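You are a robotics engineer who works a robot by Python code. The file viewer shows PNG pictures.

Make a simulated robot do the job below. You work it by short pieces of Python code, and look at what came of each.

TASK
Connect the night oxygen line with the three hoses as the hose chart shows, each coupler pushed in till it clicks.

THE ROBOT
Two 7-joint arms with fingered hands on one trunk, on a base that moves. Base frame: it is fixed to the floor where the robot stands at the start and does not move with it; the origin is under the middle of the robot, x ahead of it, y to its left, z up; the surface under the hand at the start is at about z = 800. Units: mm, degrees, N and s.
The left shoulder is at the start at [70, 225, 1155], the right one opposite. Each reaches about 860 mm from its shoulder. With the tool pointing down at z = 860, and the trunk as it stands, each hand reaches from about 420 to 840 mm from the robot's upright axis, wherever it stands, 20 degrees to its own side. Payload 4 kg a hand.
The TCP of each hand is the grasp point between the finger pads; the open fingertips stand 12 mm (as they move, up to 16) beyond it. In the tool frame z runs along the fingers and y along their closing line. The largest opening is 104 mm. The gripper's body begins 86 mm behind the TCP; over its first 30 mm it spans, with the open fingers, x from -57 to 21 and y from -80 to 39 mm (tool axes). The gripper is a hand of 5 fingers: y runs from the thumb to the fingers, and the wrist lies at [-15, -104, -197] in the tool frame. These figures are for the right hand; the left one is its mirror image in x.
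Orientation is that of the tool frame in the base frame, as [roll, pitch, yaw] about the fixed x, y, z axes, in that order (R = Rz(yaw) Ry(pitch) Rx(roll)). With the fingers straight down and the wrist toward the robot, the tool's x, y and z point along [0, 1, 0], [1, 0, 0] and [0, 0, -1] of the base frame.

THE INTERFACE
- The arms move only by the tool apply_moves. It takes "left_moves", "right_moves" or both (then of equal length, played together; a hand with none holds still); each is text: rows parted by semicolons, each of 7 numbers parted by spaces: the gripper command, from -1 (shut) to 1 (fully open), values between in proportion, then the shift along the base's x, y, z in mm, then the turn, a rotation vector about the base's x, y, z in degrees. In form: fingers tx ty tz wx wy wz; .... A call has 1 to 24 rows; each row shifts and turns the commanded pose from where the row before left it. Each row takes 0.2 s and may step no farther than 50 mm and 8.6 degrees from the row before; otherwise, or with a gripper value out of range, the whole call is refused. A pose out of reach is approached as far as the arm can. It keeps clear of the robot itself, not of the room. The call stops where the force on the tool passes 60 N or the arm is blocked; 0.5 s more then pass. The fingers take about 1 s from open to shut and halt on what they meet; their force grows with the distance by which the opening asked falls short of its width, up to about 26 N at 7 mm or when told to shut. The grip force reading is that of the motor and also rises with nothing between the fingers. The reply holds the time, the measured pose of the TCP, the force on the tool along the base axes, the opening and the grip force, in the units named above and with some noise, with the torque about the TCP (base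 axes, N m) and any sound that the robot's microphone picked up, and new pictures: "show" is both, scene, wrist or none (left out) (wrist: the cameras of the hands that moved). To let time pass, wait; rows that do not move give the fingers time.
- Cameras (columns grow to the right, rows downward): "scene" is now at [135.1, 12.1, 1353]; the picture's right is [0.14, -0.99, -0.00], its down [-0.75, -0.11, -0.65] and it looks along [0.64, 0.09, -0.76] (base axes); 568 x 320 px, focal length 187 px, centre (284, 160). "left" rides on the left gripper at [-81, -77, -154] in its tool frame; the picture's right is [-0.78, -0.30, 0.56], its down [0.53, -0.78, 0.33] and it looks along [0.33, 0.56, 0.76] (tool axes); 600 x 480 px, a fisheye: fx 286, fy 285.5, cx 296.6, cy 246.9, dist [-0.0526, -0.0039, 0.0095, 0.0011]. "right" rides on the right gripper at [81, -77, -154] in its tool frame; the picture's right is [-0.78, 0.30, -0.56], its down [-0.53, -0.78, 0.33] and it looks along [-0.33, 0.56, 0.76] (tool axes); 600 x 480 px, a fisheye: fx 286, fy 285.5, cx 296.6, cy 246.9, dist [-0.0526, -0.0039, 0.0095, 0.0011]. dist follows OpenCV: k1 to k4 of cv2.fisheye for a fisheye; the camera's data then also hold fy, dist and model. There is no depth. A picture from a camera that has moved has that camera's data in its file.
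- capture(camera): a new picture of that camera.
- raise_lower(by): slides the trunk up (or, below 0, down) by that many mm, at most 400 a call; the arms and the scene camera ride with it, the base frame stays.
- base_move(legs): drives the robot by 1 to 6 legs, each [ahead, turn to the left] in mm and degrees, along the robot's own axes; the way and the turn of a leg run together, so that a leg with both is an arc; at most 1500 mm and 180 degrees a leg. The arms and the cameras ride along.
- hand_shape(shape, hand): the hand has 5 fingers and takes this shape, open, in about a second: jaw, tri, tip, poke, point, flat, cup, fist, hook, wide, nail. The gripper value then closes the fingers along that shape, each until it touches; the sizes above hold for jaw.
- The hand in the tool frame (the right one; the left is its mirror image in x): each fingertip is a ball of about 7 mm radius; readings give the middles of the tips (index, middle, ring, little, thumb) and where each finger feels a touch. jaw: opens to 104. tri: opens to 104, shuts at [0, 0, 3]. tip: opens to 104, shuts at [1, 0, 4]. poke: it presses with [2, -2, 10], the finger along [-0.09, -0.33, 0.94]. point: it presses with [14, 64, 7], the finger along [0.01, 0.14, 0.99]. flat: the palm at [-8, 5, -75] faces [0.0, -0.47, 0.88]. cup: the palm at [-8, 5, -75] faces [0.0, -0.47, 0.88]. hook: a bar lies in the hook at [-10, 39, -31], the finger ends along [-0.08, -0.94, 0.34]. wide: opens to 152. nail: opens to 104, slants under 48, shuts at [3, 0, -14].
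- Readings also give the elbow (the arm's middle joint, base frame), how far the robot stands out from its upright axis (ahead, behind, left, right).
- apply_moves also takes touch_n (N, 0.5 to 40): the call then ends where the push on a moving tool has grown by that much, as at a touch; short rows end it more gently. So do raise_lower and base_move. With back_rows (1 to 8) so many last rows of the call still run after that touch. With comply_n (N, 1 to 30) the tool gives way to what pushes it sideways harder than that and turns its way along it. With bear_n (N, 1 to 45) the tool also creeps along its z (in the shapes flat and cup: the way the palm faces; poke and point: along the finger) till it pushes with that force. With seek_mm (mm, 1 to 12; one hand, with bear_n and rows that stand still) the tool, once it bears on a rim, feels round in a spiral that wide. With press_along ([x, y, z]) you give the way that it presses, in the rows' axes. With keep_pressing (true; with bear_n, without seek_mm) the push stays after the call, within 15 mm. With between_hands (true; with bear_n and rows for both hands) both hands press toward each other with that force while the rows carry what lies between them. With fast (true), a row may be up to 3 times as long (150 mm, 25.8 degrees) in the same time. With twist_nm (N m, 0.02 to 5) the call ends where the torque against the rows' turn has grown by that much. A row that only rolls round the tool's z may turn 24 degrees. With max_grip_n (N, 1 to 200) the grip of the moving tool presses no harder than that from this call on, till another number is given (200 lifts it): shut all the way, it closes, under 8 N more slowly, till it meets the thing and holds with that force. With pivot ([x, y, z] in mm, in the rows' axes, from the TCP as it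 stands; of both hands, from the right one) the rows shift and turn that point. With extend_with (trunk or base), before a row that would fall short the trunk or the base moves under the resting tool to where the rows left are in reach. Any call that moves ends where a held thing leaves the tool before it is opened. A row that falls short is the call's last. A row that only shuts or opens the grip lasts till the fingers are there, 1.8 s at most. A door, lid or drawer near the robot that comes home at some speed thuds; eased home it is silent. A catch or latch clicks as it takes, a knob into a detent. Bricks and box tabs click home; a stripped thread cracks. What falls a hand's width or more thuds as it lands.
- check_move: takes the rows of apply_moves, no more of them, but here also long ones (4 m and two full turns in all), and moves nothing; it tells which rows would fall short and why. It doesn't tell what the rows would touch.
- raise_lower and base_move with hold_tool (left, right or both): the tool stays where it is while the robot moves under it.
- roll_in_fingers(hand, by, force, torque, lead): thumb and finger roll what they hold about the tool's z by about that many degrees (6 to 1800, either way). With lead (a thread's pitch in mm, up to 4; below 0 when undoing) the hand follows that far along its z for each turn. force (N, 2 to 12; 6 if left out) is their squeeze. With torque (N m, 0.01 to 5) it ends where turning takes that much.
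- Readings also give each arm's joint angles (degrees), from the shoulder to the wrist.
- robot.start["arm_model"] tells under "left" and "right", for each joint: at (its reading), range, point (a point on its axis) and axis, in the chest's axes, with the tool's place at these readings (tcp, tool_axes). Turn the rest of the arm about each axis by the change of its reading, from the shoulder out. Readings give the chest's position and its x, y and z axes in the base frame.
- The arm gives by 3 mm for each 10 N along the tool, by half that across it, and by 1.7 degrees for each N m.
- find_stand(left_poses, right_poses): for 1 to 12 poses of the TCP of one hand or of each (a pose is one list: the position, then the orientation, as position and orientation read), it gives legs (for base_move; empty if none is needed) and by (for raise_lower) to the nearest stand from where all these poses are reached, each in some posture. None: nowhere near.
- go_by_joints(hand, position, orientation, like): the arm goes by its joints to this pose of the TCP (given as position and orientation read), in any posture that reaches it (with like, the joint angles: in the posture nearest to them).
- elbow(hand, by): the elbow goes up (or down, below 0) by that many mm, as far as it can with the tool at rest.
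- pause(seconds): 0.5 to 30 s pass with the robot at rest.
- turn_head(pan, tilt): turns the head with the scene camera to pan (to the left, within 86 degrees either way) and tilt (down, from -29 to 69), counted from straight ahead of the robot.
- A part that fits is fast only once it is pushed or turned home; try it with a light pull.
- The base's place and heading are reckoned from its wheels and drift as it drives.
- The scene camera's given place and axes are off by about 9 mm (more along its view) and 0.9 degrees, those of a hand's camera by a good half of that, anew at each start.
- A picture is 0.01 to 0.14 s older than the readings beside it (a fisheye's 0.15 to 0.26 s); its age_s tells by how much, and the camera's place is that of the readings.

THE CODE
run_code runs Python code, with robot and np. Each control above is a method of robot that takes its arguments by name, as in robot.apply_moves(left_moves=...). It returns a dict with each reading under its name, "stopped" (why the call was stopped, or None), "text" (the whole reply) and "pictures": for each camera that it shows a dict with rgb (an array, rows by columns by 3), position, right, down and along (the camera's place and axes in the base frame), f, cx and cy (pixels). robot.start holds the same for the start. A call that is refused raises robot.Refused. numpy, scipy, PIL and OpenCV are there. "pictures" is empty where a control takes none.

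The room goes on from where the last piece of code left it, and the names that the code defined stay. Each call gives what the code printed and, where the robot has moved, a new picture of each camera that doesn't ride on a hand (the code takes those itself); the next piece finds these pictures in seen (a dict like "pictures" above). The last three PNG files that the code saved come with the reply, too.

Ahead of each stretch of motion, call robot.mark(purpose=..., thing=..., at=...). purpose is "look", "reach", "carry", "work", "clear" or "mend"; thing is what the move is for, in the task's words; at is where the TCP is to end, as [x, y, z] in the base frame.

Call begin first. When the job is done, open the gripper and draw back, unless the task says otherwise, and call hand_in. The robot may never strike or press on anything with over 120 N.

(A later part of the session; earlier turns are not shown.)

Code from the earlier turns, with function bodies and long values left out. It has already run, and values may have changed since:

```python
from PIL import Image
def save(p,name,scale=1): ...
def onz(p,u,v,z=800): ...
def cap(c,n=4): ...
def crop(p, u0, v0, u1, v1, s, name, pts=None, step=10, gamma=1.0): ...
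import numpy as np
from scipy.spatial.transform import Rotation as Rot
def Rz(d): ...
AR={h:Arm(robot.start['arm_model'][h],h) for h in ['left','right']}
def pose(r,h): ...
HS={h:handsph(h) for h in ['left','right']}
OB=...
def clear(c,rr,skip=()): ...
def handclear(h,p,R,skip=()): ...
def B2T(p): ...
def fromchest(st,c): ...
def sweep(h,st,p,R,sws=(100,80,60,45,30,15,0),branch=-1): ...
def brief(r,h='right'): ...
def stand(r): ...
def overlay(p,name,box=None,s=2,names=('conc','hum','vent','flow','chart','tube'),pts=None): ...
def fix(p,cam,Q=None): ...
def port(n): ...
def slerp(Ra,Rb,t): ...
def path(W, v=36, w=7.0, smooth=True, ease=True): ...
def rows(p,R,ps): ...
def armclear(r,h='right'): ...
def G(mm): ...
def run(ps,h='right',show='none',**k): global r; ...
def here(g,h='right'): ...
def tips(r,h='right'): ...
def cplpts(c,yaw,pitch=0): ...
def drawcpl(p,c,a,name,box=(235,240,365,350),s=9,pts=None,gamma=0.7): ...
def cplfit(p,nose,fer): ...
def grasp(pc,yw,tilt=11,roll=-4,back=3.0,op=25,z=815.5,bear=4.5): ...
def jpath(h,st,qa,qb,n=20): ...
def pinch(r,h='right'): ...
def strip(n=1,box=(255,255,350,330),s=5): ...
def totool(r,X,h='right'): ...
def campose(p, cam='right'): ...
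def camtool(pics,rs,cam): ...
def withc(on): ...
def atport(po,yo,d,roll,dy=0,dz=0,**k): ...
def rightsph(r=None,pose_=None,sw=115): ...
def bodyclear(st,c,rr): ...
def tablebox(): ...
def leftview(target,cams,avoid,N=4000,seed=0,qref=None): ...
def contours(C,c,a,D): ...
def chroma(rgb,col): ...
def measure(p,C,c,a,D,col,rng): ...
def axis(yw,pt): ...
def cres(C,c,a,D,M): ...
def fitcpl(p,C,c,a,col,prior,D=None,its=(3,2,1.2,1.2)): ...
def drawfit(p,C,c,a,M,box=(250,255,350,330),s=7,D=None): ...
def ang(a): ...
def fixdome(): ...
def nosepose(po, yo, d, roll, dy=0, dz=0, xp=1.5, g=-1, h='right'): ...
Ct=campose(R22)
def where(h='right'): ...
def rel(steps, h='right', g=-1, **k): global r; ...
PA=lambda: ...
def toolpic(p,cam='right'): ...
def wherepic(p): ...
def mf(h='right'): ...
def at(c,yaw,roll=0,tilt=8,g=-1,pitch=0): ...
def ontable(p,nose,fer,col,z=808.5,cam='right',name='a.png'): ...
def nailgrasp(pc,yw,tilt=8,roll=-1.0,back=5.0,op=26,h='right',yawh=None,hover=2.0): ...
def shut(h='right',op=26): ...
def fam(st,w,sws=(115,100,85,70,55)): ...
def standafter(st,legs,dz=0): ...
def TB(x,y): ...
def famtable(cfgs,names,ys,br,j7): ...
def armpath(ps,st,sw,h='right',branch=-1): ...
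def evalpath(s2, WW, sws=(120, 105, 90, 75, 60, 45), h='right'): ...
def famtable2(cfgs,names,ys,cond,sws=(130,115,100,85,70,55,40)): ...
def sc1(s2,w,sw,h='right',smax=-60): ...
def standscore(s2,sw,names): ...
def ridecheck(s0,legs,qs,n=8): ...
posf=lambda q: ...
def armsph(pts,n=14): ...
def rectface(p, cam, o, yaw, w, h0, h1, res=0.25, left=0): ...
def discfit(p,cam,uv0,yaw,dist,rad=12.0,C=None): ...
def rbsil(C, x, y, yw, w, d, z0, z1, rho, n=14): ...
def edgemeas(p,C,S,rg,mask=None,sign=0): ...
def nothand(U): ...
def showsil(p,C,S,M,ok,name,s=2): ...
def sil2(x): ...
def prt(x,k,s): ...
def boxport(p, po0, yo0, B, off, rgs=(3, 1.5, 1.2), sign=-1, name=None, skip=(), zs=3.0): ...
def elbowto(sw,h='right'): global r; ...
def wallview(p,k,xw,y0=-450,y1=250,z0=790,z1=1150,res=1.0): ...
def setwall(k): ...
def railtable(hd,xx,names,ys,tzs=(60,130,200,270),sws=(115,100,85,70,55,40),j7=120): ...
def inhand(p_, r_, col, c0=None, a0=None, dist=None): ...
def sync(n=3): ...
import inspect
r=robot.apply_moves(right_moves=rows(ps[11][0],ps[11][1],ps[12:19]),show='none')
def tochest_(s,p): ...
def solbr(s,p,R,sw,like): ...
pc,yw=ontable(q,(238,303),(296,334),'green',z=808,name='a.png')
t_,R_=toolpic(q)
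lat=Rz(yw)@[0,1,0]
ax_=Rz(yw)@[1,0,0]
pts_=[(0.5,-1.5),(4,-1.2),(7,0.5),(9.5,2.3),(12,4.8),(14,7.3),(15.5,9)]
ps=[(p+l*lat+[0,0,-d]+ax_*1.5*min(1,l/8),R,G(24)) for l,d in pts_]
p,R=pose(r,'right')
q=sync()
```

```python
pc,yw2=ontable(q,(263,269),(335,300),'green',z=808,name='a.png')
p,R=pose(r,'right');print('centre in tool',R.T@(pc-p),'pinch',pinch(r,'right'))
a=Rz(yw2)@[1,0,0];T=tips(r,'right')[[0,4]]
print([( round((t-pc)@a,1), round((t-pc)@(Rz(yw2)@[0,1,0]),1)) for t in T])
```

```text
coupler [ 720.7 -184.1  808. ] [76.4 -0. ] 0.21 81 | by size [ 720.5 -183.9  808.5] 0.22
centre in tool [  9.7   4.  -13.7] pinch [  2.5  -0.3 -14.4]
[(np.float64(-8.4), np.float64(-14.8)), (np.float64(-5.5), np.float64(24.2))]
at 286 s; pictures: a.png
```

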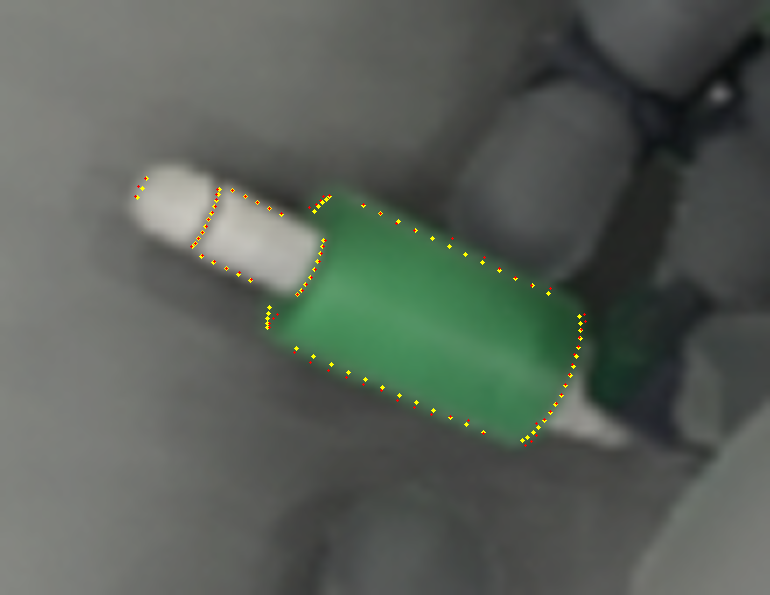

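```python
robot.mark(purpose='carry',thing='green hose coupler to FLOW METER IN',at=[508,275,960])
p,R=pose(r,'right');p2=p+1.3*a
run([(p2,R,G(24))]+[(p2,R,-1)]*3,bear_n=3,press_along=[0,0,-1],max_grip_n=6);brief(r);print(tips(r,'right')[[0,4]])
p,R=pose(r,'right')
run([(p+[0,0,6],R,-1),(p+[0,0,15],R,-1),(p+[0,0,28],R,-1)],max_grip_n=11);brief(r)
q=sync();crop(q,230,220,400,370,6,'b.png',gamma=0.7)
```

```text
t 287.6 stopped: None
 pos [714.1, -188.4, 793.0] ori [-177.3, -8.9, 73.1] F [0.8, 0.1, 2.2] T [0.0, 0.0, 0.01] w 11.2 gf 6.2
 q [-49.2, 45.9, 23.8, 66.2, -153.6, 29.6, -87.7] elbow [406.9, -325.8, 1193.5] base [-39.7, -159.4, 80.5] chest [-40.7, -159.4, 1353.8]
 | right_mean force: [0.84, -0.26, 2.75]
 | right_fingertips: [[3.1, 11.8, -14.1], [-9.2, -3.1, -53.5], [-24.9, -7.0, -60.5], [-36.6, -8.2, -66.3], [2.7, -14.2, -14.9]]
 | right_touch: [[2.0, 8.8, -12.0], -, -, -, [3.0, -8.4, -15.2]]
 | right joints allow a turn about the tool's z of: [90.0, -70.0]
[[ 726.3 -191.1  806.8]
 [ 701.3 -184.2  808.8]]
t 288.7 stopped: None
 pos [712.0, -188.8, 819.1] ori [-177.3, -8.8, 73.0] F [0.0, -0.1, -0.4] T [-0.01, -0.06, 0.0] w 8.7 gf 4.7
 q [-55.3, 46.6, 28.0, 72.3, -152.1, 32.4, -86.5] elbow [407.4, -336.1, 1213.0] base [-39.7, -159.4, 80.5] chest [-40.2, -159.3, 1353.7]
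 | right_fingertips: [[4.1, 11.5, -12.9], [-8.1, -3.1, -56.4], [-24.9, -5.5, -64.3], [-36.9, -5.7, -69.8], [2.7, -14.2, -14.9]]
 | right_touch: [[3.2, 6.3, -13.1], -, -, -, [3.3, -8.3, -15.3]]
 | right joints allow a turn about the tool's z of: [100.0, -80.0]
at 289 s; pictures: scene, b.png
```

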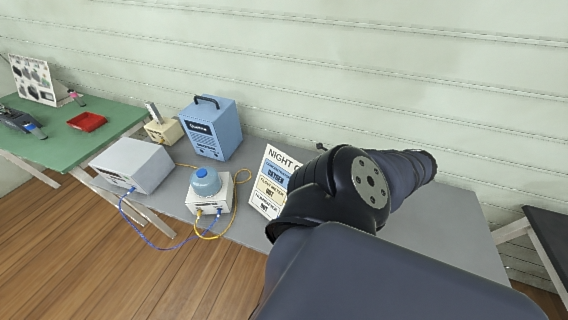

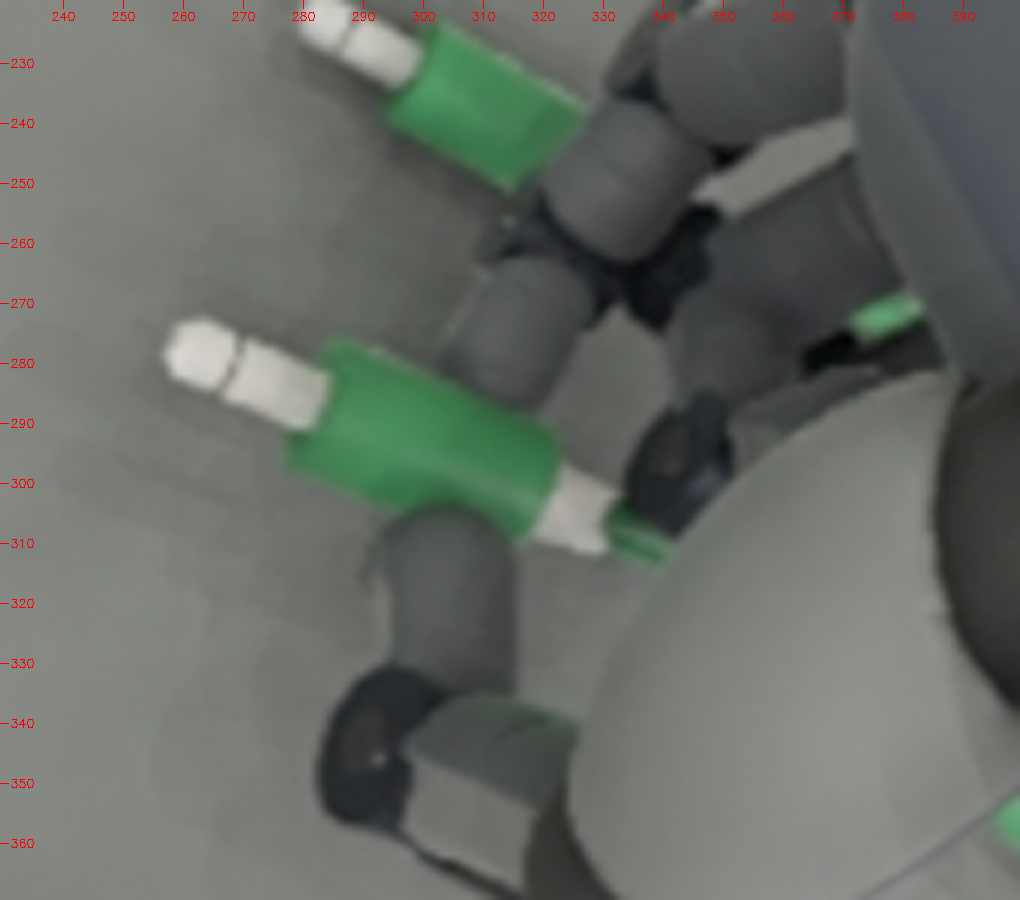

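```python
c,a,M,e,n=inhand(q,r,'green');print(c,a,ang(a),e,n,'NOSE',c+28.9*a)
Image.fromarray(drawfit(q,Ct,c,a,M,box=(240,250,350,335))).save('a.png')
withc(True)
st=stand(r);p,R=pose(r,'right');qn=np.array(r['right_joint angles'])
W=[here(-1),at([712,-150,845],73,3),at([712,-60,860],73,3),at([700,90,885],72,3),at([640,200,915],70,3),at([545,275,950],70,3)]
ps=path(W,v=32);print(len(ps))
for x in armpath(ps,st,75,branch=1): print(x)
print(robot.check_move(right_moves=rows(p,R,ps[:24]))['text'])
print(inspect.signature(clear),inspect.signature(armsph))
print(HS['right'])
```

```text
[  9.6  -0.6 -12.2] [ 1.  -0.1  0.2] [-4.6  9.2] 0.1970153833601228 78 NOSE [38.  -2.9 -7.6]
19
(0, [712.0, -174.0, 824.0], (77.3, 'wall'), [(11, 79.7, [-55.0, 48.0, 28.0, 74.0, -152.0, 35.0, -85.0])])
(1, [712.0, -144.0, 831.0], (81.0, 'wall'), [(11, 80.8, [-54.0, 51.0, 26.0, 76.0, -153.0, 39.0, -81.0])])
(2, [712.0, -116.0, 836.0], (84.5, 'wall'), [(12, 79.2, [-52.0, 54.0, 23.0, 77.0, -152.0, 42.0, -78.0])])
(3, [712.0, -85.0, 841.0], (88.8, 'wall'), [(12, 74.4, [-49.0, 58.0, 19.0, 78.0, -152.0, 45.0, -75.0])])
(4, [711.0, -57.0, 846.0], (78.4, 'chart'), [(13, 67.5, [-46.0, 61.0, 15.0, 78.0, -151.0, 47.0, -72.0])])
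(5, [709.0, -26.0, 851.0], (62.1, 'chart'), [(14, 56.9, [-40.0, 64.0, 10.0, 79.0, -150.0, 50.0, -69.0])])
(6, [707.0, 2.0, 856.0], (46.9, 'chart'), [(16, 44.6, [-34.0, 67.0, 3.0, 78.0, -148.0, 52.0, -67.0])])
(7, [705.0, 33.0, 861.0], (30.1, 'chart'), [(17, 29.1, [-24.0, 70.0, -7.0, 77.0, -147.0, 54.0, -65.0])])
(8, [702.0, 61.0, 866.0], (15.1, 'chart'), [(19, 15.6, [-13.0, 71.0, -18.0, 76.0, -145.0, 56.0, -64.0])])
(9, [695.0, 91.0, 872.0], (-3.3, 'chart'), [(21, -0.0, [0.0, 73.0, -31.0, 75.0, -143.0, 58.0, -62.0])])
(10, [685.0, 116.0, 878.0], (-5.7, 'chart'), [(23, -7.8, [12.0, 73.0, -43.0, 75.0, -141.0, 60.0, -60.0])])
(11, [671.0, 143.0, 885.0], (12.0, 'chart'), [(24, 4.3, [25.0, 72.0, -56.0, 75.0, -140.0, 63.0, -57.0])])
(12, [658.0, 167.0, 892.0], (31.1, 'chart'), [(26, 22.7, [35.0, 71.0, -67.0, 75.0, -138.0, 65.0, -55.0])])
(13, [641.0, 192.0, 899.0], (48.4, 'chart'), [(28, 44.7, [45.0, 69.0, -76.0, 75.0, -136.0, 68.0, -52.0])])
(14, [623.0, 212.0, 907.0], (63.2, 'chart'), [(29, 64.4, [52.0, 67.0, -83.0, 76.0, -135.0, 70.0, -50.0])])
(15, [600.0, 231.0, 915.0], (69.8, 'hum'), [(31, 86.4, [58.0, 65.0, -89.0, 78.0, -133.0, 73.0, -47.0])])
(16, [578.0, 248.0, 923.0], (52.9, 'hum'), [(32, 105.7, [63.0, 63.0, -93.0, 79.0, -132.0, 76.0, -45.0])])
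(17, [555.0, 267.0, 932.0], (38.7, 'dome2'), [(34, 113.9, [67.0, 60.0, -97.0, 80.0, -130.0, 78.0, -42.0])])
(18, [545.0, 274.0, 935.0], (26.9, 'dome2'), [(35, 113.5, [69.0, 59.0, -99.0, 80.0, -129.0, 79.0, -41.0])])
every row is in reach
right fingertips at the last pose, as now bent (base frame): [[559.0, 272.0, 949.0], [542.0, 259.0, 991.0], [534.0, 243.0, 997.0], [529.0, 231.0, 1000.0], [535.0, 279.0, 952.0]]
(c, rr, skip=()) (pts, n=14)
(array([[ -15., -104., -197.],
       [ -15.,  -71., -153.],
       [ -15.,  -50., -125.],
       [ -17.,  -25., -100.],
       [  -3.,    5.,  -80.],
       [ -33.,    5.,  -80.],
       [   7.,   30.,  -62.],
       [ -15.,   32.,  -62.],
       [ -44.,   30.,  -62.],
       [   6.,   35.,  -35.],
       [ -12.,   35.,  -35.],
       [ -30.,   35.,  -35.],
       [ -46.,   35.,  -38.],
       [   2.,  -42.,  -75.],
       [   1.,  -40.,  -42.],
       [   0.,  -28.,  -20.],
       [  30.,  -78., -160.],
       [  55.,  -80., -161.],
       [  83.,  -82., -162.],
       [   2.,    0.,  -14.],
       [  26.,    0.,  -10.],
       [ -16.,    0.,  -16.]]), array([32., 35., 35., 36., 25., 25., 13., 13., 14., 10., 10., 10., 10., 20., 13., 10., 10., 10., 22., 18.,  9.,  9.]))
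at 289 s; pictures: scene, a.png
```

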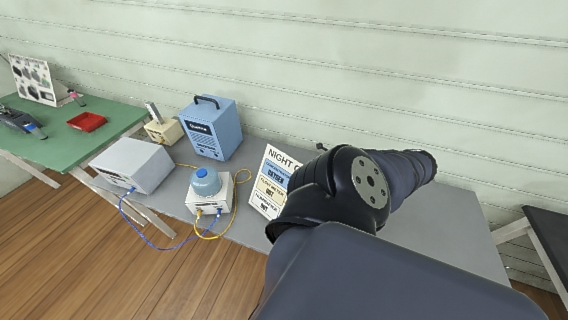

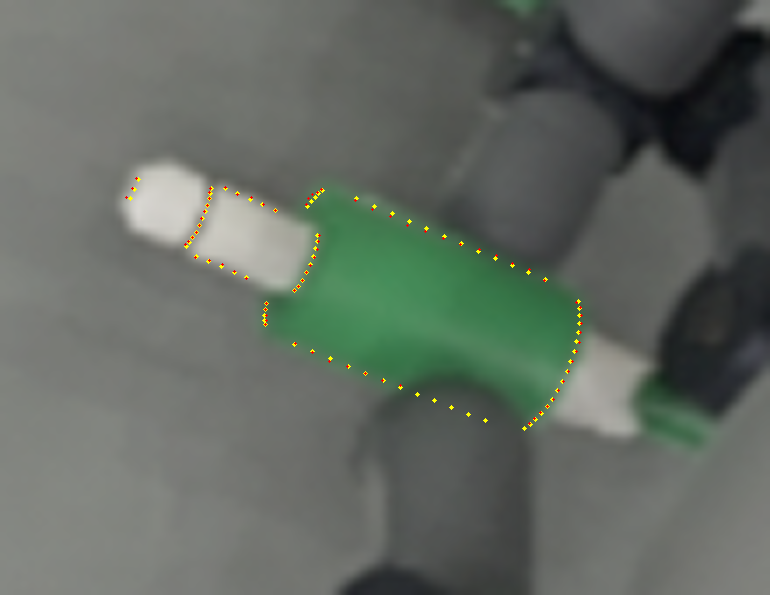

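```python
NOSE=c+28.9*a;AX=a.copy()
W=[here(-1),at([722,-150,845],73,1),at([735,-60,860],73,-4),at([735,85,885],72,-6),at([670,205,920],70,-3),at([585,255,965],70,0),at([508,275,1000],70,2)]
ps=path(W,v=32);print(len(ps))
for x in armpath(ps,st,75,branch=1): print(x)
print(robot.check_move(right_moves=rows(p,R,ps[:24]))['text'])
ql=np.array(r['left_joint angles'])
for sw in (60,75,90):
    o=solbr(st,ps[-1][0],ps[-1][1],sw,np.array([69,59,-99,80,-129,79,-41.]));print(sw,o,ridecheck(st,[[500,0]],{'right':o[0]},n=20))
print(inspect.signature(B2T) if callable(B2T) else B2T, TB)
```

```text
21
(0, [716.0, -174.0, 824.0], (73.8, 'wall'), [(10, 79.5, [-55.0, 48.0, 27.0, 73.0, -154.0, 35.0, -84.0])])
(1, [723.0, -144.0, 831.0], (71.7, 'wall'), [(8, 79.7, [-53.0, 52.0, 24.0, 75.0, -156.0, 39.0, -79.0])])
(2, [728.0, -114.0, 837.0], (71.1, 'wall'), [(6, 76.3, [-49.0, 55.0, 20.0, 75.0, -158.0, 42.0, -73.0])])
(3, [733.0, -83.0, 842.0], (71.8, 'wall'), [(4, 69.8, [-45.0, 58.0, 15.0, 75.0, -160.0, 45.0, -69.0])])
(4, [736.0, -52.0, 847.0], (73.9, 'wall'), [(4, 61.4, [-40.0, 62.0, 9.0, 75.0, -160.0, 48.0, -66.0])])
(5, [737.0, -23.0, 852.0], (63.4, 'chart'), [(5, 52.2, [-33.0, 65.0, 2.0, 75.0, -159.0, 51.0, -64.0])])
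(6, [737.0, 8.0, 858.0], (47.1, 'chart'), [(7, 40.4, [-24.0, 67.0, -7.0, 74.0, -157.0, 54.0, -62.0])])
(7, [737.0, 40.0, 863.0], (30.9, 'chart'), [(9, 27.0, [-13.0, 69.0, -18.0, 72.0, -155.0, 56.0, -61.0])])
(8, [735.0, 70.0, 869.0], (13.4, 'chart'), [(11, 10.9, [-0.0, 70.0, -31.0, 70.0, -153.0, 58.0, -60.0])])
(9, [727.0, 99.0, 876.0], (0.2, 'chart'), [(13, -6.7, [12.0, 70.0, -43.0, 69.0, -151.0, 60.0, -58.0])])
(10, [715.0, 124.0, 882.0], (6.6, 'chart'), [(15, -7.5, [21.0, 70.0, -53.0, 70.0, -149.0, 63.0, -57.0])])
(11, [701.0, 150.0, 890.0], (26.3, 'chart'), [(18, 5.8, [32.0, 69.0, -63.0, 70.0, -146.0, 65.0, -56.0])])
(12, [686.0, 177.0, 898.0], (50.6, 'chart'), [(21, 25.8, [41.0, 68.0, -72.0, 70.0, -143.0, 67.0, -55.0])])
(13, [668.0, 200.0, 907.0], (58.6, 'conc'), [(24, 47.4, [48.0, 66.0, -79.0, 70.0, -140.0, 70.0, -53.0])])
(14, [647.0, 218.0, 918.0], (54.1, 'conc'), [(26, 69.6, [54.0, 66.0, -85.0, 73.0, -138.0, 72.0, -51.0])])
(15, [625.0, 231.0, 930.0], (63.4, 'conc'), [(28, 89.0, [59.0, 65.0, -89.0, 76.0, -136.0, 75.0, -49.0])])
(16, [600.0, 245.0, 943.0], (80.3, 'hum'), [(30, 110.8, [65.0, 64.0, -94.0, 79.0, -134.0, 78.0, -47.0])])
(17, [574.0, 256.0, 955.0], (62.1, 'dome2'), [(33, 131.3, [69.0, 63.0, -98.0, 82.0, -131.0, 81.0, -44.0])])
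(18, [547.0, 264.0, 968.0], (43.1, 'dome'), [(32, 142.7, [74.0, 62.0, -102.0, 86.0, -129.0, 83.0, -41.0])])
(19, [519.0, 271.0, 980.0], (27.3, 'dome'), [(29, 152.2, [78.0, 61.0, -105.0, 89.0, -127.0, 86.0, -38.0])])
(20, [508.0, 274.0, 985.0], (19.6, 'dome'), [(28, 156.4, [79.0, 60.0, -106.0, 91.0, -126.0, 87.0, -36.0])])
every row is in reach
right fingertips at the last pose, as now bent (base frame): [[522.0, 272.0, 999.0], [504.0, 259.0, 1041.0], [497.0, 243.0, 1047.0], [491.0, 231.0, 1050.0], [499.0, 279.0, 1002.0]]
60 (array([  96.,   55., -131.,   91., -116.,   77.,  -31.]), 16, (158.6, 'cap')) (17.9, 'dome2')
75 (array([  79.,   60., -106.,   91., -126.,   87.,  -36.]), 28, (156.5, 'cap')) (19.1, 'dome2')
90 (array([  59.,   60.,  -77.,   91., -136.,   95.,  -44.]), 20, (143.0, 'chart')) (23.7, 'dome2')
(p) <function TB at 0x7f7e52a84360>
at 289 s; pictures: scene
```

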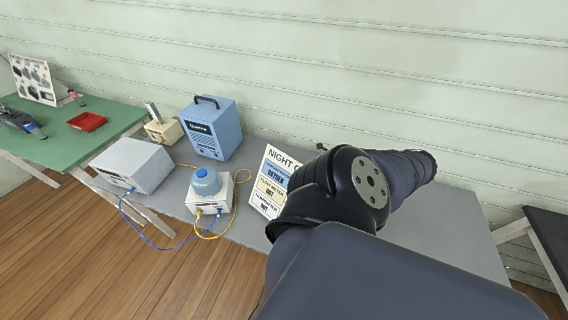

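```python
W=[here(-1),at([716,-150,850],73,3),at([718,-60,900],73,3),at([716,60,965],72,2),at([680,175,985],70,2),at([600,250,990],70,2),at([522,280,995],70,2)]
ps=path(W,v=32);print(len(ps))
for x in armpath(ps,st,85,branch=1): print(x)
print(robot.check_move(right_moves=rows(p,R,ps[:24]))['text'])
for xx in (515,522,530):
  a_=at([xx,280,995],70,2);o=solbr(st,a_[0],a_[1],75,np.array([69,59,-99,80,-129,79,-41.]));print(xx,o,[ridecheck(st,[[d,0]],{'right':o[0]},n=20) for d in (1,100,250,500)],handclear('right',a_[0]+Rz(80.5)@[500,0,0],a_[1]))
```

```text
20
(0, [714.0, -171.0, 827.0], (75.8, 'wall'), [(12, 65.7, [-51.0, 43.0, 33.0, 74.0, -152.0, 38.0, -94.0])])
(1, [716.0, -143.0, 841.0], (77.4, 'wall'), [(12, 73.2, [-51.0, 46.0, 32.0, 77.0, -152.0, 43.0, -91.0])])
(2, [717.0, -115.0, 855.0], (80.0, 'wall'), [(12, 79.0, [-51.0, 50.0, 31.0, 80.0, -152.0, 46.0, -87.0])])
(3, [717.0, -88.0, 870.0], (83.1, 'wall'), [(13, 82.4, [-50.0, 53.0, 30.0, 82.0, -151.0, 50.0, -85.0])])
(4, [718.0, -60.0, 885.0], (85.7, 'chart'), [(14, 82.3, [-49.0, 56.0, 29.0, 84.0, -150.0, 53.0, -82.0])])
(5, [718.0, -36.0, 899.0], (77.6, 'chart'), [(15, 77.1, [-48.0, 59.0, 28.0, 85.0, -149.0, 56.0, -80.0])])
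(6, [717.0, -5.0, 916.0], (70.3, 'chart'), [(17, 71.8, [-45.0, 63.0, 25.0, 86.0, -147.0, 60.0, -77.0])])
(7, [717.0, 23.0, 931.0], (67.5, 'chart'), [(19, 70.6, [-42.0, 67.0, 22.0, 86.0, -145.0, 63.0, -75.0])])
(8, [715.0, 51.0, 944.0], (60.9, 'chart'), [(20, 70.7, [-36.0, 71.0, 16.0, 86.0, -144.0, 66.0, -73.0])])
(9, [709.0, 80.0, 953.0], (48.9, 'chart'), [(22, 69.1, [-26.0, 74.0, 7.0, 85.0, -142.0, 68.0, -71.0])])
(10, [701.0, 109.0, 959.0], (42.1, 'chart'), [(23, 66.1, [-11.0, 75.0, -8.0, 84.0, -141.0, 71.0, -69.0])])
(11, [691.0, 139.0, 964.0], (47.1, 'chart'), [(24, 71.2, [7.0, 76.0, -26.0, 82.0, -140.0, 73.0, -66.0])])
(12, [679.0, 167.0, 969.0], (54.9, 'chart'), [(25, 82.3, [24.0, 75.0, -43.0, 81.0, -139.0, 75.0, -64.0])])
(13, [661.0, 191.0, 971.0], (64.6, 'chart'), [(26, 92.3, [36.0, 73.0, -55.0, 81.0, -138.0, 77.0, -61.0])])
(14, [639.0, 213.0, 973.0], (73.4, 'chart'), [(27, 103.0, [45.0, 71.0, -64.0, 82.0, -137.0, 80.0, -58.0])])
(15, [616.0, 234.0, 974.0], (83.0, 'chart'), [(28, 114.8, [52.0, 69.0, -71.0, 82.0, -136.0, 82.0, -55.0])])
(16, [591.0, 251.0, 976.0], (85.2, 'conc'), [(29, 126.9, [57.0, 66.0, -77.0, 83.0, -135.0, 84.0, -52.0])])
(17, [563.0, 264.0, 978.0], (61.2, 'dome2'), [(28, 138.2, [60.0, 64.0, -81.0, 85.0, -135.0, 87.0, -48.0])])
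(18, [534.0, 275.0, 980.0], (36.3, 'dome2'), [(25, 147.8, [63.0, 61.0, -84.0, 87.0, -134.0, 90.0, -45.0])])
(19, [522.0, 279.0, 980.0], (26.8, 'dome2'), [(25, 149.9, [65.0, 60.0, -86.0, 87.0, -133.0, 90.0, -43.0])])
every row is in reach
right fingertips at the last pose, as now bent (base frame): [[536.0, 277.0, 994.0], [518.0, 264.0, 1036.0], [510.0, 248.0, 1041.0], [505.0, 236.0, 1045.0], [512.0, 284.0, 996.0]]
515 (array([  78.,   59., -105.,   88., -126.,   86.,  -38.]), 29, (151.1, 'cap')) [(20.7, 'dome'), (18.2, 'dome2'), (18.2, 'dome2'), (20.2, 'dome2')] (42.9, 'vent', 15)
522 (array([  78.,   60., -105.,   87., -126.,   85.,  -39.]), 30, (151.5, 'cap')) [(30.2, 'dome2'), (27.9, 'dome2'), (27.9, 'dome2'), (29.3, 'dome2')] (45.8, 'vent', 15)
530 (array([  78.,   60., -104.,   86., -126.,   84.,  -40.]), 31, (151.9, 'cap')) [(32.6, 'dome2'), (32.3, 'dome2'), (29.9, 'conc'), (28.7, 'conc')] (49.9, 'vent', 15)
at 289 s; pictures: scene
```

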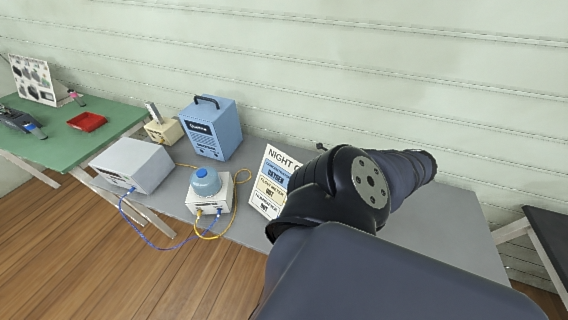

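```python
W[-1]=at([526,280,997],70,2);ps=path(W,v=32)
robot.mark(purpose='carry',thing='green hose coupler to FLOW METER IN',at=ps[-1][0].tolist())
run(ps[:7],max_grip_n=11);print(r['stopped'],r['right_width'],r['right_joint angles'],armclear(r))
qn=np.array(r['right_joint angles']);p,R=pose(r,'right')
ck=robot.check_move(right_moves=rows(ps[6][0],ps[6][1],ps[7:]))['text'];print(ck)
q=cap('right',2);save(q,'a.png',2)
```

```text
None 9.1 [-43.8, 61.9, 25.4, 84.8, -147.8, 59.9, -78.9] ('arm', (73.5, 'chart', 19), 'hand', (72.7, 'chart', 0), 'swivel', 87, 'margin', 16)
every row is in reach
right fingertips at the last pose, as now bent (base frame): [[540.0, 277.0, 997.0], [522.0, 263.0, 1038.0], [514.0, 248.0, 1044.0], [509.0, 236.0, 1046.0], [516.0, 284.0, 999.0]]
at 291 s; pictures: scene, a.png
```

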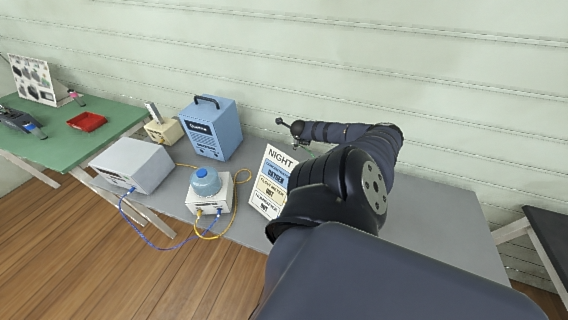

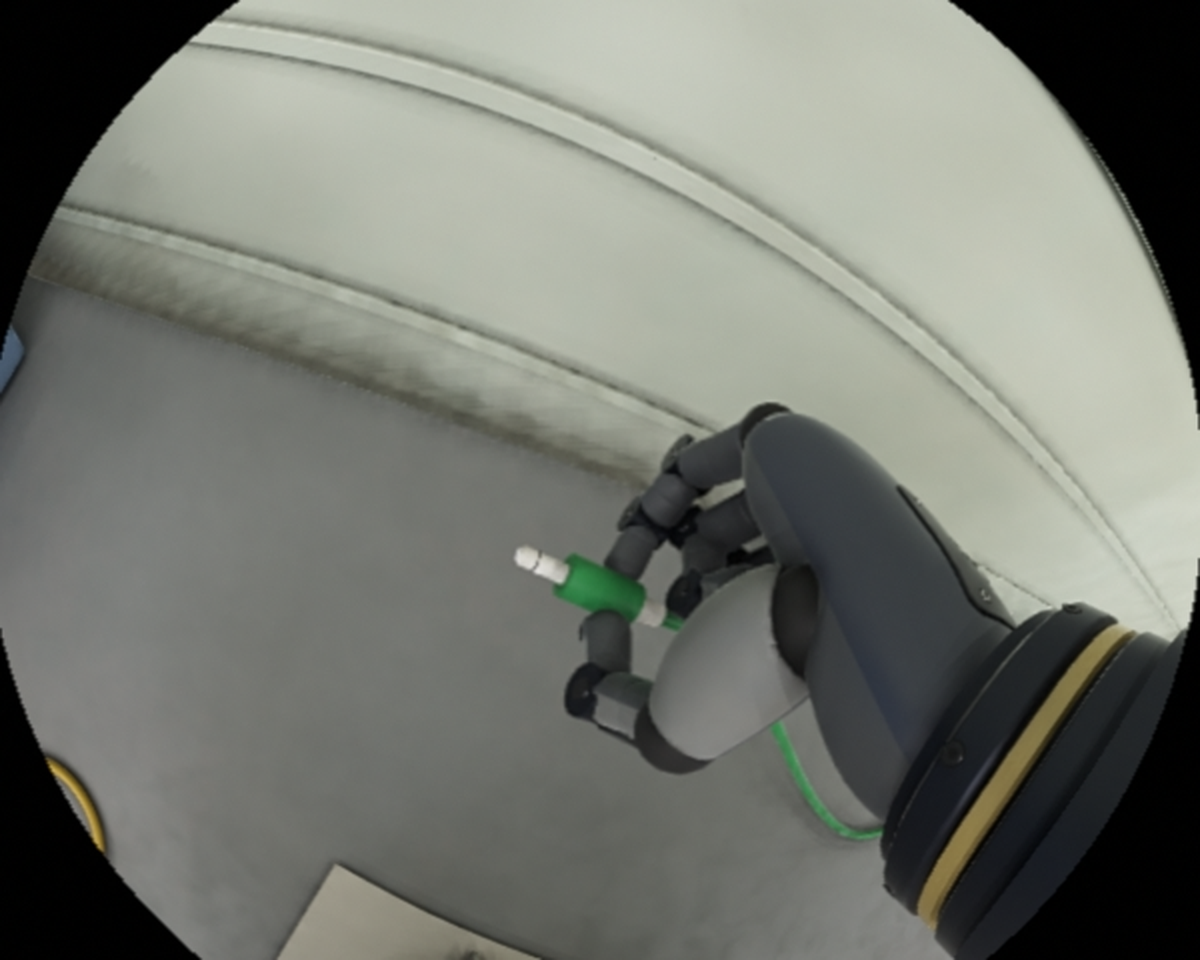

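```python
r=robot.apply_moves(right_moves=rows(ps[6][0],ps[6][1],ps[7:11]),show='none');ac=armclear(r);print(r['stopped'],r['right_width'],r['right_joint angles'],ac)
if not r['stopped'] and ac[1][0]>30 and ac[5]<104:
    r=robot.apply_moves(right_moves=rows(ps[10][0],ps[10][1],ps[11:]),show='none');brief(r);print(armclear(r))
q=sync(3);save(q,'a.png',2);s_=cap('scene',3);save(s_,'b.png',2)
```

```text
None 9.1 [-12.6, 69.1, 1.0, 83.6, -146.5, 74.0, -74.4] ('arm', (65.6, 'chart', 19), 'hand', (44.2, 'chart', 1), 'swivel', 94, 'margin', 18)
t 295.3 stopped: None
 pos [528.2, 279.1, 984.4] ori [-177.7, -7.9, 69.6] F [-0.4, -0.3, -0.1] T [0.02, -0.01, -0.01] w 9.6 gf 8.0
 q [42.2, 56.2, -51.7, 87.4, -146.9, 99.2, -54.3] elbow [482.1, -32.4, 1213.6] base [-39.7, -159.4, 80.5] chest [-40.0, -160.9, 1353.9]
 | right_fingertips: [[4.2, 9.3, -14.7], [-7.8, -3.2, -57.3], [-25.3, -4.5, -65.0], [-37.0, -5.6, -69.0], [2.8, -13.9, -13.4]]
 | right_touch: [[2.5, 6.6, -13.8], -, -, -, [3.2, -10.3, -14.1]]
 | right joints allow a turn about the tool's z of: [280.0, -100.0]
('arm', (101.9, 'chart', 5), 'hand', (33.5, 'dome2', 15), 'swivel', 104, 'margin', 16)
at 296 s; pictures: scene, a.png, b.png
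```

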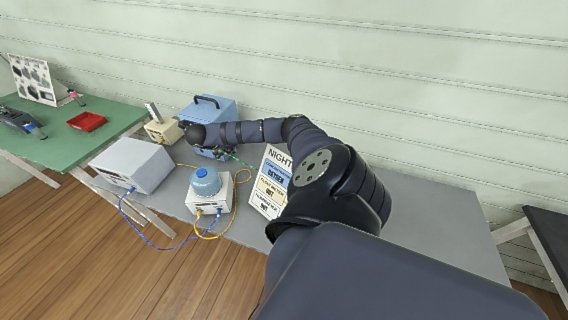

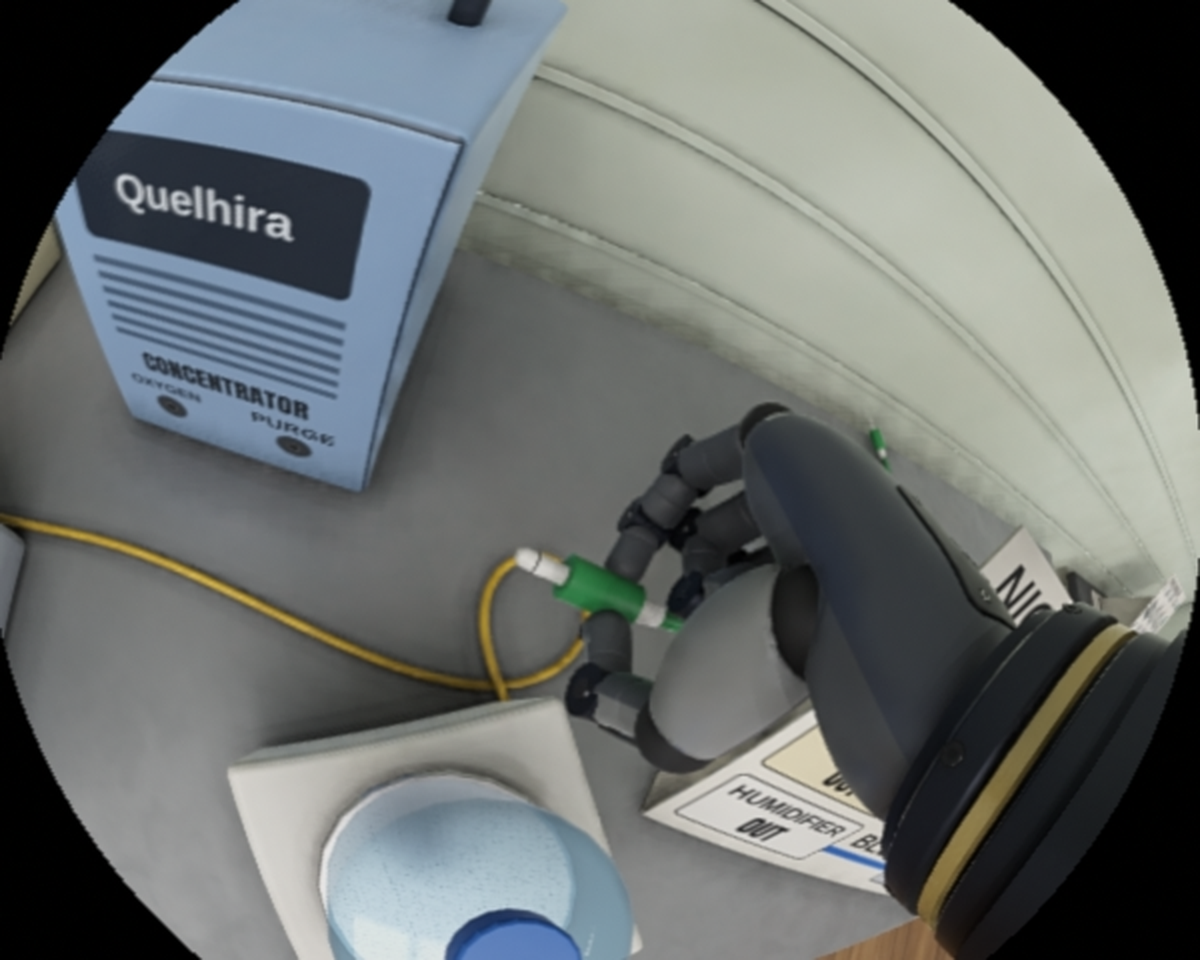

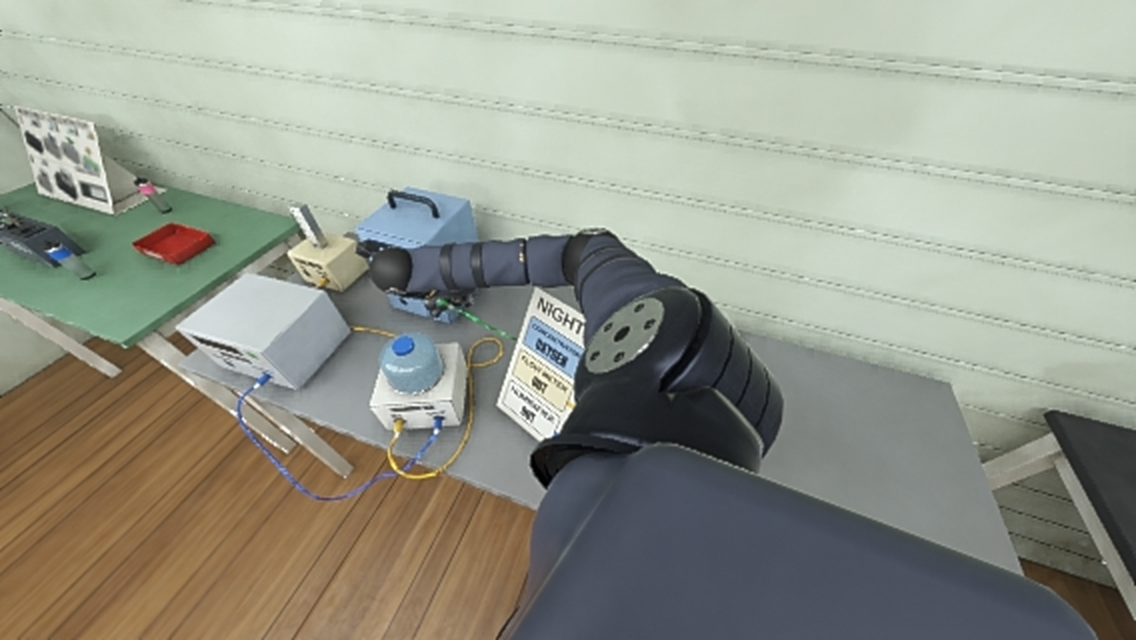

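```python
C=fix(q,'right')
print('g1',onz(C,872/2,426/2,808).round(),onz(C,884/2,460/2,808).round())
overlay(C if False else fix(q,'right'),'a.png',s=2) if False else None
try:
    overlay(fix(q,'right'),'a.png',s=2)
except Exception as e: print('ov',e)
st=stand(r);qn=np.array(r['right_joint angles'])
print(st,B2T(st[:2]+(0,)) if False else '')
print([ (d,ridecheck(st,[[d,0]],{'right':qn},n=20)) for d in (100,300,500)])
pF,yF=port('flowI');pF=pF+[-5,3,1.5];pC,yC=port('conc');pC=pC+[-6,2,1]
for d in (440,490,540,590):
  for dz in (-30,0,40):
    s=standafter(st,[[d,0]],dz);out=[]
    for roll in (10,30,50):
        a_=nosepose(pF,yF,-18,roll,xp=0.3);best=max(sweep('right',s,a_[0],a_[1],sws=(20,35,50,65,80,95),branch=1) or [(0,-99,0,0)],key=lambda o:min(o[1],o[2]/2))
        out.append((roll,best[0],round(best[1]),best[2]))
    print(d,dz,out)
for roll in (-10,0,10,20,30,40,50,60):
    print(roll,[handclear('right',*nosepose(pF,yF,dd,roll,xp=0.3)[:2],skip=()) for dd in (8,)], handclear('right',*nosepose(pF,yF,-19,roll,xp=0.3)[:2]))
```

```text
g1 [ 827. -185.  808.] [ 782. -195.  808.]
(-40.0, -160.9, np.float64(80.54332947093215), 198.9000000000001) 
[(100, (31.5, 'dome2')), (300, (31.2, 'conc')), (500, (31.5, 'conc'))]
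440 -30 [(10, 0, -99, 0), (30, 0, -99, 0), (50, 0, -99, 0)]
440 0 [(10, 0, -99, 0), (30, 0, -99, 0), (50, 0, -99, 0)]
440 40 [(10, 0, -99, 0), (30, 0, -99, 0), (50, 0, -99, 0)]
490 -30 [(10, 0, -99, 0), (30, 0, -99, 0), (50, 65, 43, 80.2)]
490 0 [(10, 0, -99, 0), (30, 0, -99, 0), (50, 65, 36, 81.1)]
490 40 [(10, 0, -99, 0), (30, 0, -99, 0), (50, 35, 14, 80.5)]
540 -30 [(10, 0, -99, 0), (30, 65, 39, 80.3), (50, 65, 45, 78.4)]
540 0 [(10, 0, -99, 0), (30, 65, 29, 81.5), (50, 80, 55, 79.1)]
540 40 [(10, 0, -99, 0), (30, 0, -99, 0), (50, 95, 45, 80.6)]
590 -30 [(10, 50, 20, 98.9), (30, 65, 42, 78.4), (50, 65, 48, 77.2)]
590 0 [(10, 0, -99, 0), (30, 65, 45, 79.2), (50, 65, 52, 77.7)]
590 40 [(10, 0, -99, 0), (30, 65, 40, 80.5), (50, 95, 42, 79.4)]
-10 [(6.5, 'vent', 8)] (-10.2, 'flow', 20)
0 [(6.0, 'vent', 8)] (-10.2, 'flow', 20)
10 [(5.5, 'vent', 8)] (-10.2, 'flow', 20)
20 [(5.1, 'vent', 5)] (-10.2, 'flow', 20)
30 [(4.4, 'vent', 5)] (-12.2, 'tube', 18)
40 [(3.8, 'vent', 5)] (-16.8, 'tube', 18)
50 [(3.3, 'vent', 5)] (-10.3, 'flow', 20)
60 [(2.9, 'vent', 5)] (-10.3, 'flow', 20)
at 296 s; pictures: a.png
```

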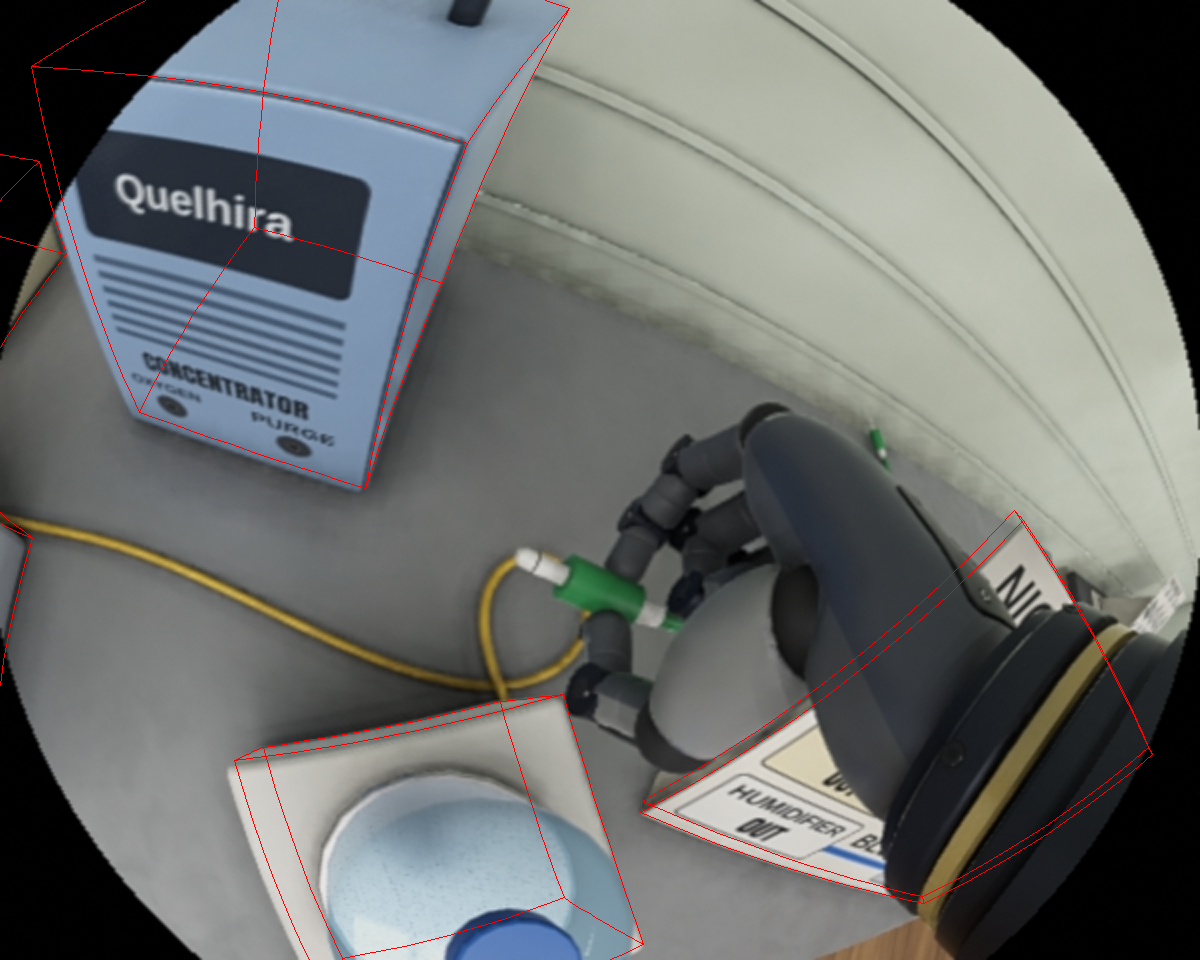

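```python
def addyel(d=[-5,3,1.5]):
    pO,yO=port('flowO');pO=pO+d
    OB['ycpl']=(pO+Rz(yO)@[-20,0,0],Rz(yO),np.array([20,8,8.]))
    OB['yhose']=(pO+Rz(yO)@[-60,0,-4],Rz(yO),np.array([20,4,6.]))
addyel()
def hc(p,R,idx=None,only=None):
    c,rr=HS['right'];idx=range(len(rr)) if idx is None else idx
    P=p+c[list(idx)]@R.T;out={}
    for k in (only or OB):
        o,Ro,h=OB[k];d=np.linalg.norm(np.maximum(np.abs((P-o)@Ro)-h,0),axis=1)-rr[list(idx)]
        i=int(np.argmin(d));out[k]=(round(float(d[i]),1),list(idx)[i])
    return {k:v for k,v in out.items() if v[0]<45}
for roll in (-10,0,10,15,20,25,30,45,50):
    print(roll,'in',hc(*nosepose(pF,yF,-19,roll,xp=0.3)[:2],idx=range(19)),'out',hc(*nosepose(pF,yF,6,roll,xp=0.3)[:2],idx=range(19)))
for d in (540,590,620,650):
  for dz in (-90,-60,-30,0):
    s=standafter(st,[[d,0]],dz);out=[]
    for roll in (10,18):
        a_=nosepose(pF,yF,-18,roll,xp=0.3);o=sweep('right',s,a_[0],a_[1],sws=(35,50,65,80,95),branch=1)
        out.append((roll,[(x[0],round(x[1]),round(x[2])) for x in o]))
    print(d,dz,out)
```

```text
-10 in {'vent': (33.5, 8), 'flow': (13.7, 15), 'ycpl': (26.1, 10), 'yhose': (31.7, 11)} out {'vent': (8.5, 8), 'flow': (38.7, 15), 'ycpl': (27.2, 9), 'yhose': (31.7, 11)}
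0 in {'vent': (32.9, 8), 'flow': (12.1, 13), 'ycpl': (20.3, 9), 'yhose': (26.5, 11)} out {'vent': (8.0, 8), 'flow': (36.1, 13), 'ycpl': (20.7, 9), 'yhose': (26.5, 10)}
10 in {'vent': (32.5, 8), 'flow': (9.9, 13), 'ycpl': (14.9, 9), 'yhose': (21.6, 10)} out {'vent': (7.5, 8), 'flow': (34.9, 13), 'ycpl': (15.4, 9), 'yhose': (20.8, 9)}
15 in {'vent': (32.3, 8), 'flow': (10.1, 13), 'tube': (32.7, 18), 'ycpl': (12.9, 9), 'yhose': (19.7, 10)} out {'vent': (7.3, 8), 'flow': (35.0, 13), 'tube': (40.3, 18), 'ycpl': (13.4, 9), 'yhose': (18.4, 9)}
20 in {'vent': (32.0, 5), 'flow': (10.4, 13), 'tube': (17.5, 18), 'ycpl': (11.7, 9), 'yhose': (18.4, 10)} out {'vent': (7.1, 5), 'flow': (35.2, 13), 'tube': (27.5, 18), 'ycpl': (12.2, 9), 'yhose': (16.5, 9)}
25 in {'vent': (31.7, 5), 'flow': (10.8, 13), 'tube': (2.3, 18), 'ycpl': (11.1, 9), 'yhose': (17.7, 10)} out {'vent': (6.7, 5), 'flow': (35.4, 13), 'tube': (16.4, 18), 'ycpl': (11.7, 9), 'yhose': (15.3, 9)}
30 in {'vent': (31.3, 5), 'flow': (11.0, 13), 'tube': (-12.2, 18), 'ycpl': (8.2, 7), 'yhose': (14.9, 7)} out {'vent': (6.4, 5), 'flow': (35.5, 13), 'tube': (9.3, 18), 'ycpl': (10.9, 6), 'yhose': (14.8, 9)}
45 in {'vent': (30.5, 5), 'flow': (10.8, 13), 'tube': (-14.7, 18), 'ycpl': (-4.6, 6), 'yhose': (2.3, 7)} out {'vent': (5.6, 5), 'flow': (35.4, 13), 'tube': (8.6, 18), 'ycpl': (-1.5, 6), 'yhose': (2.3, 7)}
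50 in {'vent': (30.3, 5), 'flow': (10.4, 13), 'tube': (-1.9, 18), 'ycpl': (-7.4, 6), 'yhose': (-0.3, 7)} out {'vent': (5.3, 5), 'flow': (35.2, 13), 'tube': (13.9, 18), 'ycpl': (-3.3, 6), 'yhose': (-1.5, 6)}
540 -90 [(10, []), (18, [(35, 5, 93), (50, 22, 92), (65, 29, 92), (80, 29, 91), (95, 25, 90)])]
540 -60 [(10, []), (18, [(35, 9, 94), (50, 16, 94), (65, 16, 94), (80, 16, 93), (95, 16, 92)])]
540 -30 [(10, []), (18, [])]
540 0 [(10, []), (18, [])]
590 -90 [(10, [(35, 3, 102), (50, 20, 98), (65, 27, 94), (80, 21, 91), (95, 16, 90)]), (18, [(35, -2, 92), (50, 16, 89), (65, 36, 86), (80, 29, 83), (95, 22, 74)])]
590 -60 [(10, [(35, 7, 102), (50, 23, 101), (65, 29, 98), (80, 24, 96), (95, 20, 92)]), (18, [(35, 2, 93), (50, 20, 90), (65, 38, 88), (80, 32, 86), (95, 25, 85)])]
590 -30 [(10, [(35, 11, 100), (50, 20, 99), (65, 20, 97), (80, 20, 96), (95, 20, 94)]), (18, [(35, 6, 93), (50, 24, 92), (65, 40, 90), (80, 34, 89), (95, 29, 88)])]
590 0 [(10, []), (18, [(35, 10, 94), (50, 27, 93), (65, 31, 92), (80, 31, 92), (95, 31, 92)])]
620 -90 [(10, [(35, -1, 101), (50, 17, 95), (65, 29, 89), (80, 22, 85), (95, 15, 84)]), (18, [(35, -5, 92), (50, 13, 88), (65, 36, 83), (80, 29, 80), (95, 21, 59)])]
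620 -60 [(10, [(35, 3, 102), (50, 21, 98), (65, 31, 93), (80, 24, 89), (95, 18, 88)]), (18, [(35, -1, 92), (50, 18, 89), (65, 39, 85), (80, 32, 82), (95, 24, 78)])]
620 -30 [(10, [(35, 7, 104), (50, 24, 100), (65, 33, 97), (80, 27, 94), (95, 22, 93)]), (18, [(35, 3, 93), (50, 22, 90), (65, 41, 88), (80, 34, 85), (95, 28, 84)])]
620 0 [(10, [(35, 11, 104), (50, 28, 104), (65, 30, 102), (80, 30, 100), (95, 26, 97)]), (18, [(35, 7, 93), (50, 26, 92), (65, 43, 90), (80, 37, 88), (95, 31, 88)])]
650 -90 [(10, [(35, -4, 100), (50, 14, 92), (65, 30, 85), (80, 22, 80), (95, 14, 69)]), (18, [(35, -9, 91), (50, 10, 86), (65, 35, 81), (80, 29, 77), (95, 20, 49)])]
650 -60 [(10, [(35, 0, 101), (50, 19, 95), (65, 32, 89), (80, 24, 84), (95, 17, 82)]), (18, [(35, -4, 92), (50, 15, 88), (65, 40, 83), (80, 32, 80), (95, 24, 67)])]
650 -30 [(10, [(35, 4, 103), (50, 23, 98), (65, 34, 92), (80, 27, 89), (95, 21, 87)]), (18, [(35, 0, 92), (50, 20, 89), (65, 43, 85), (80, 34, 82), (95, 27, 81)])]
650 0 [(10, [(35, 8, 105), (50, 26, 100), (65, 36, 97), (80, 30, 94), (95, 24, 93)]), (18, [(35, 5, 93), (50, 24, 90), (65, 45, 88), (80, 37, 85), (95, 30, 84)])]
at 296 s; pictures: none, as the robot has not moved
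```

```python
legs=[[460,1.5]]
print(ridecheck(st,legs,{'right':qn,'left':np.array(r['left_joint angles'])},n=25))
s1=standafter(st,legs);pe=fromchest(s1,AR['right'].fk(qn)[0]);print(s1,pe)
robot.mark(purpose='carry',thing='green hose coupler to FLOW METER IN',at=pe.tolist())
r=robot.base_move(legs=legs);brief(r)
q=sync(3);save(q,'a.png',2);s_=cap('scene',3);save(s_,'b.png',2)
```

```text
(31.4, 'dome2')
(np.float64(29.630931498010824), np.float64(293.78613149206194), np.float64(82.04332947093192), 198.9000000000001) [584.2 745.5 984.9]
t 299.4 stopped: None
 pos [599.2, 734.1, 983.2] ori [-177.8, -8.0, 70.2] F [-0.1, -0.1, -1.4] T [0.05, 0.02, 0.05] w 8.4 gf 8.3
 q [42.2, 56.2, -51.7, 87.3, -147.1, 99.0, -54.4] elbow [554.0, 421.5, 1215.0] base [36.0, 292.7, 80.8] chest [36.2, 292.7, 1354.1]
 | right_fingertips: [[2.6, 11.5, -13.2], [-7.8, -3.2, -57.3], [-25.3, -4.5, -65.0], [-37.0, -5.6, -69.0], [3.6, -14.0, -15.1]]
 | right_touch: [[3.2, 6.4, -13.4], -, -, -, [2.8, -9.1, -12.5]]
at 299 s; pictures: scene, a.png, b.png
```

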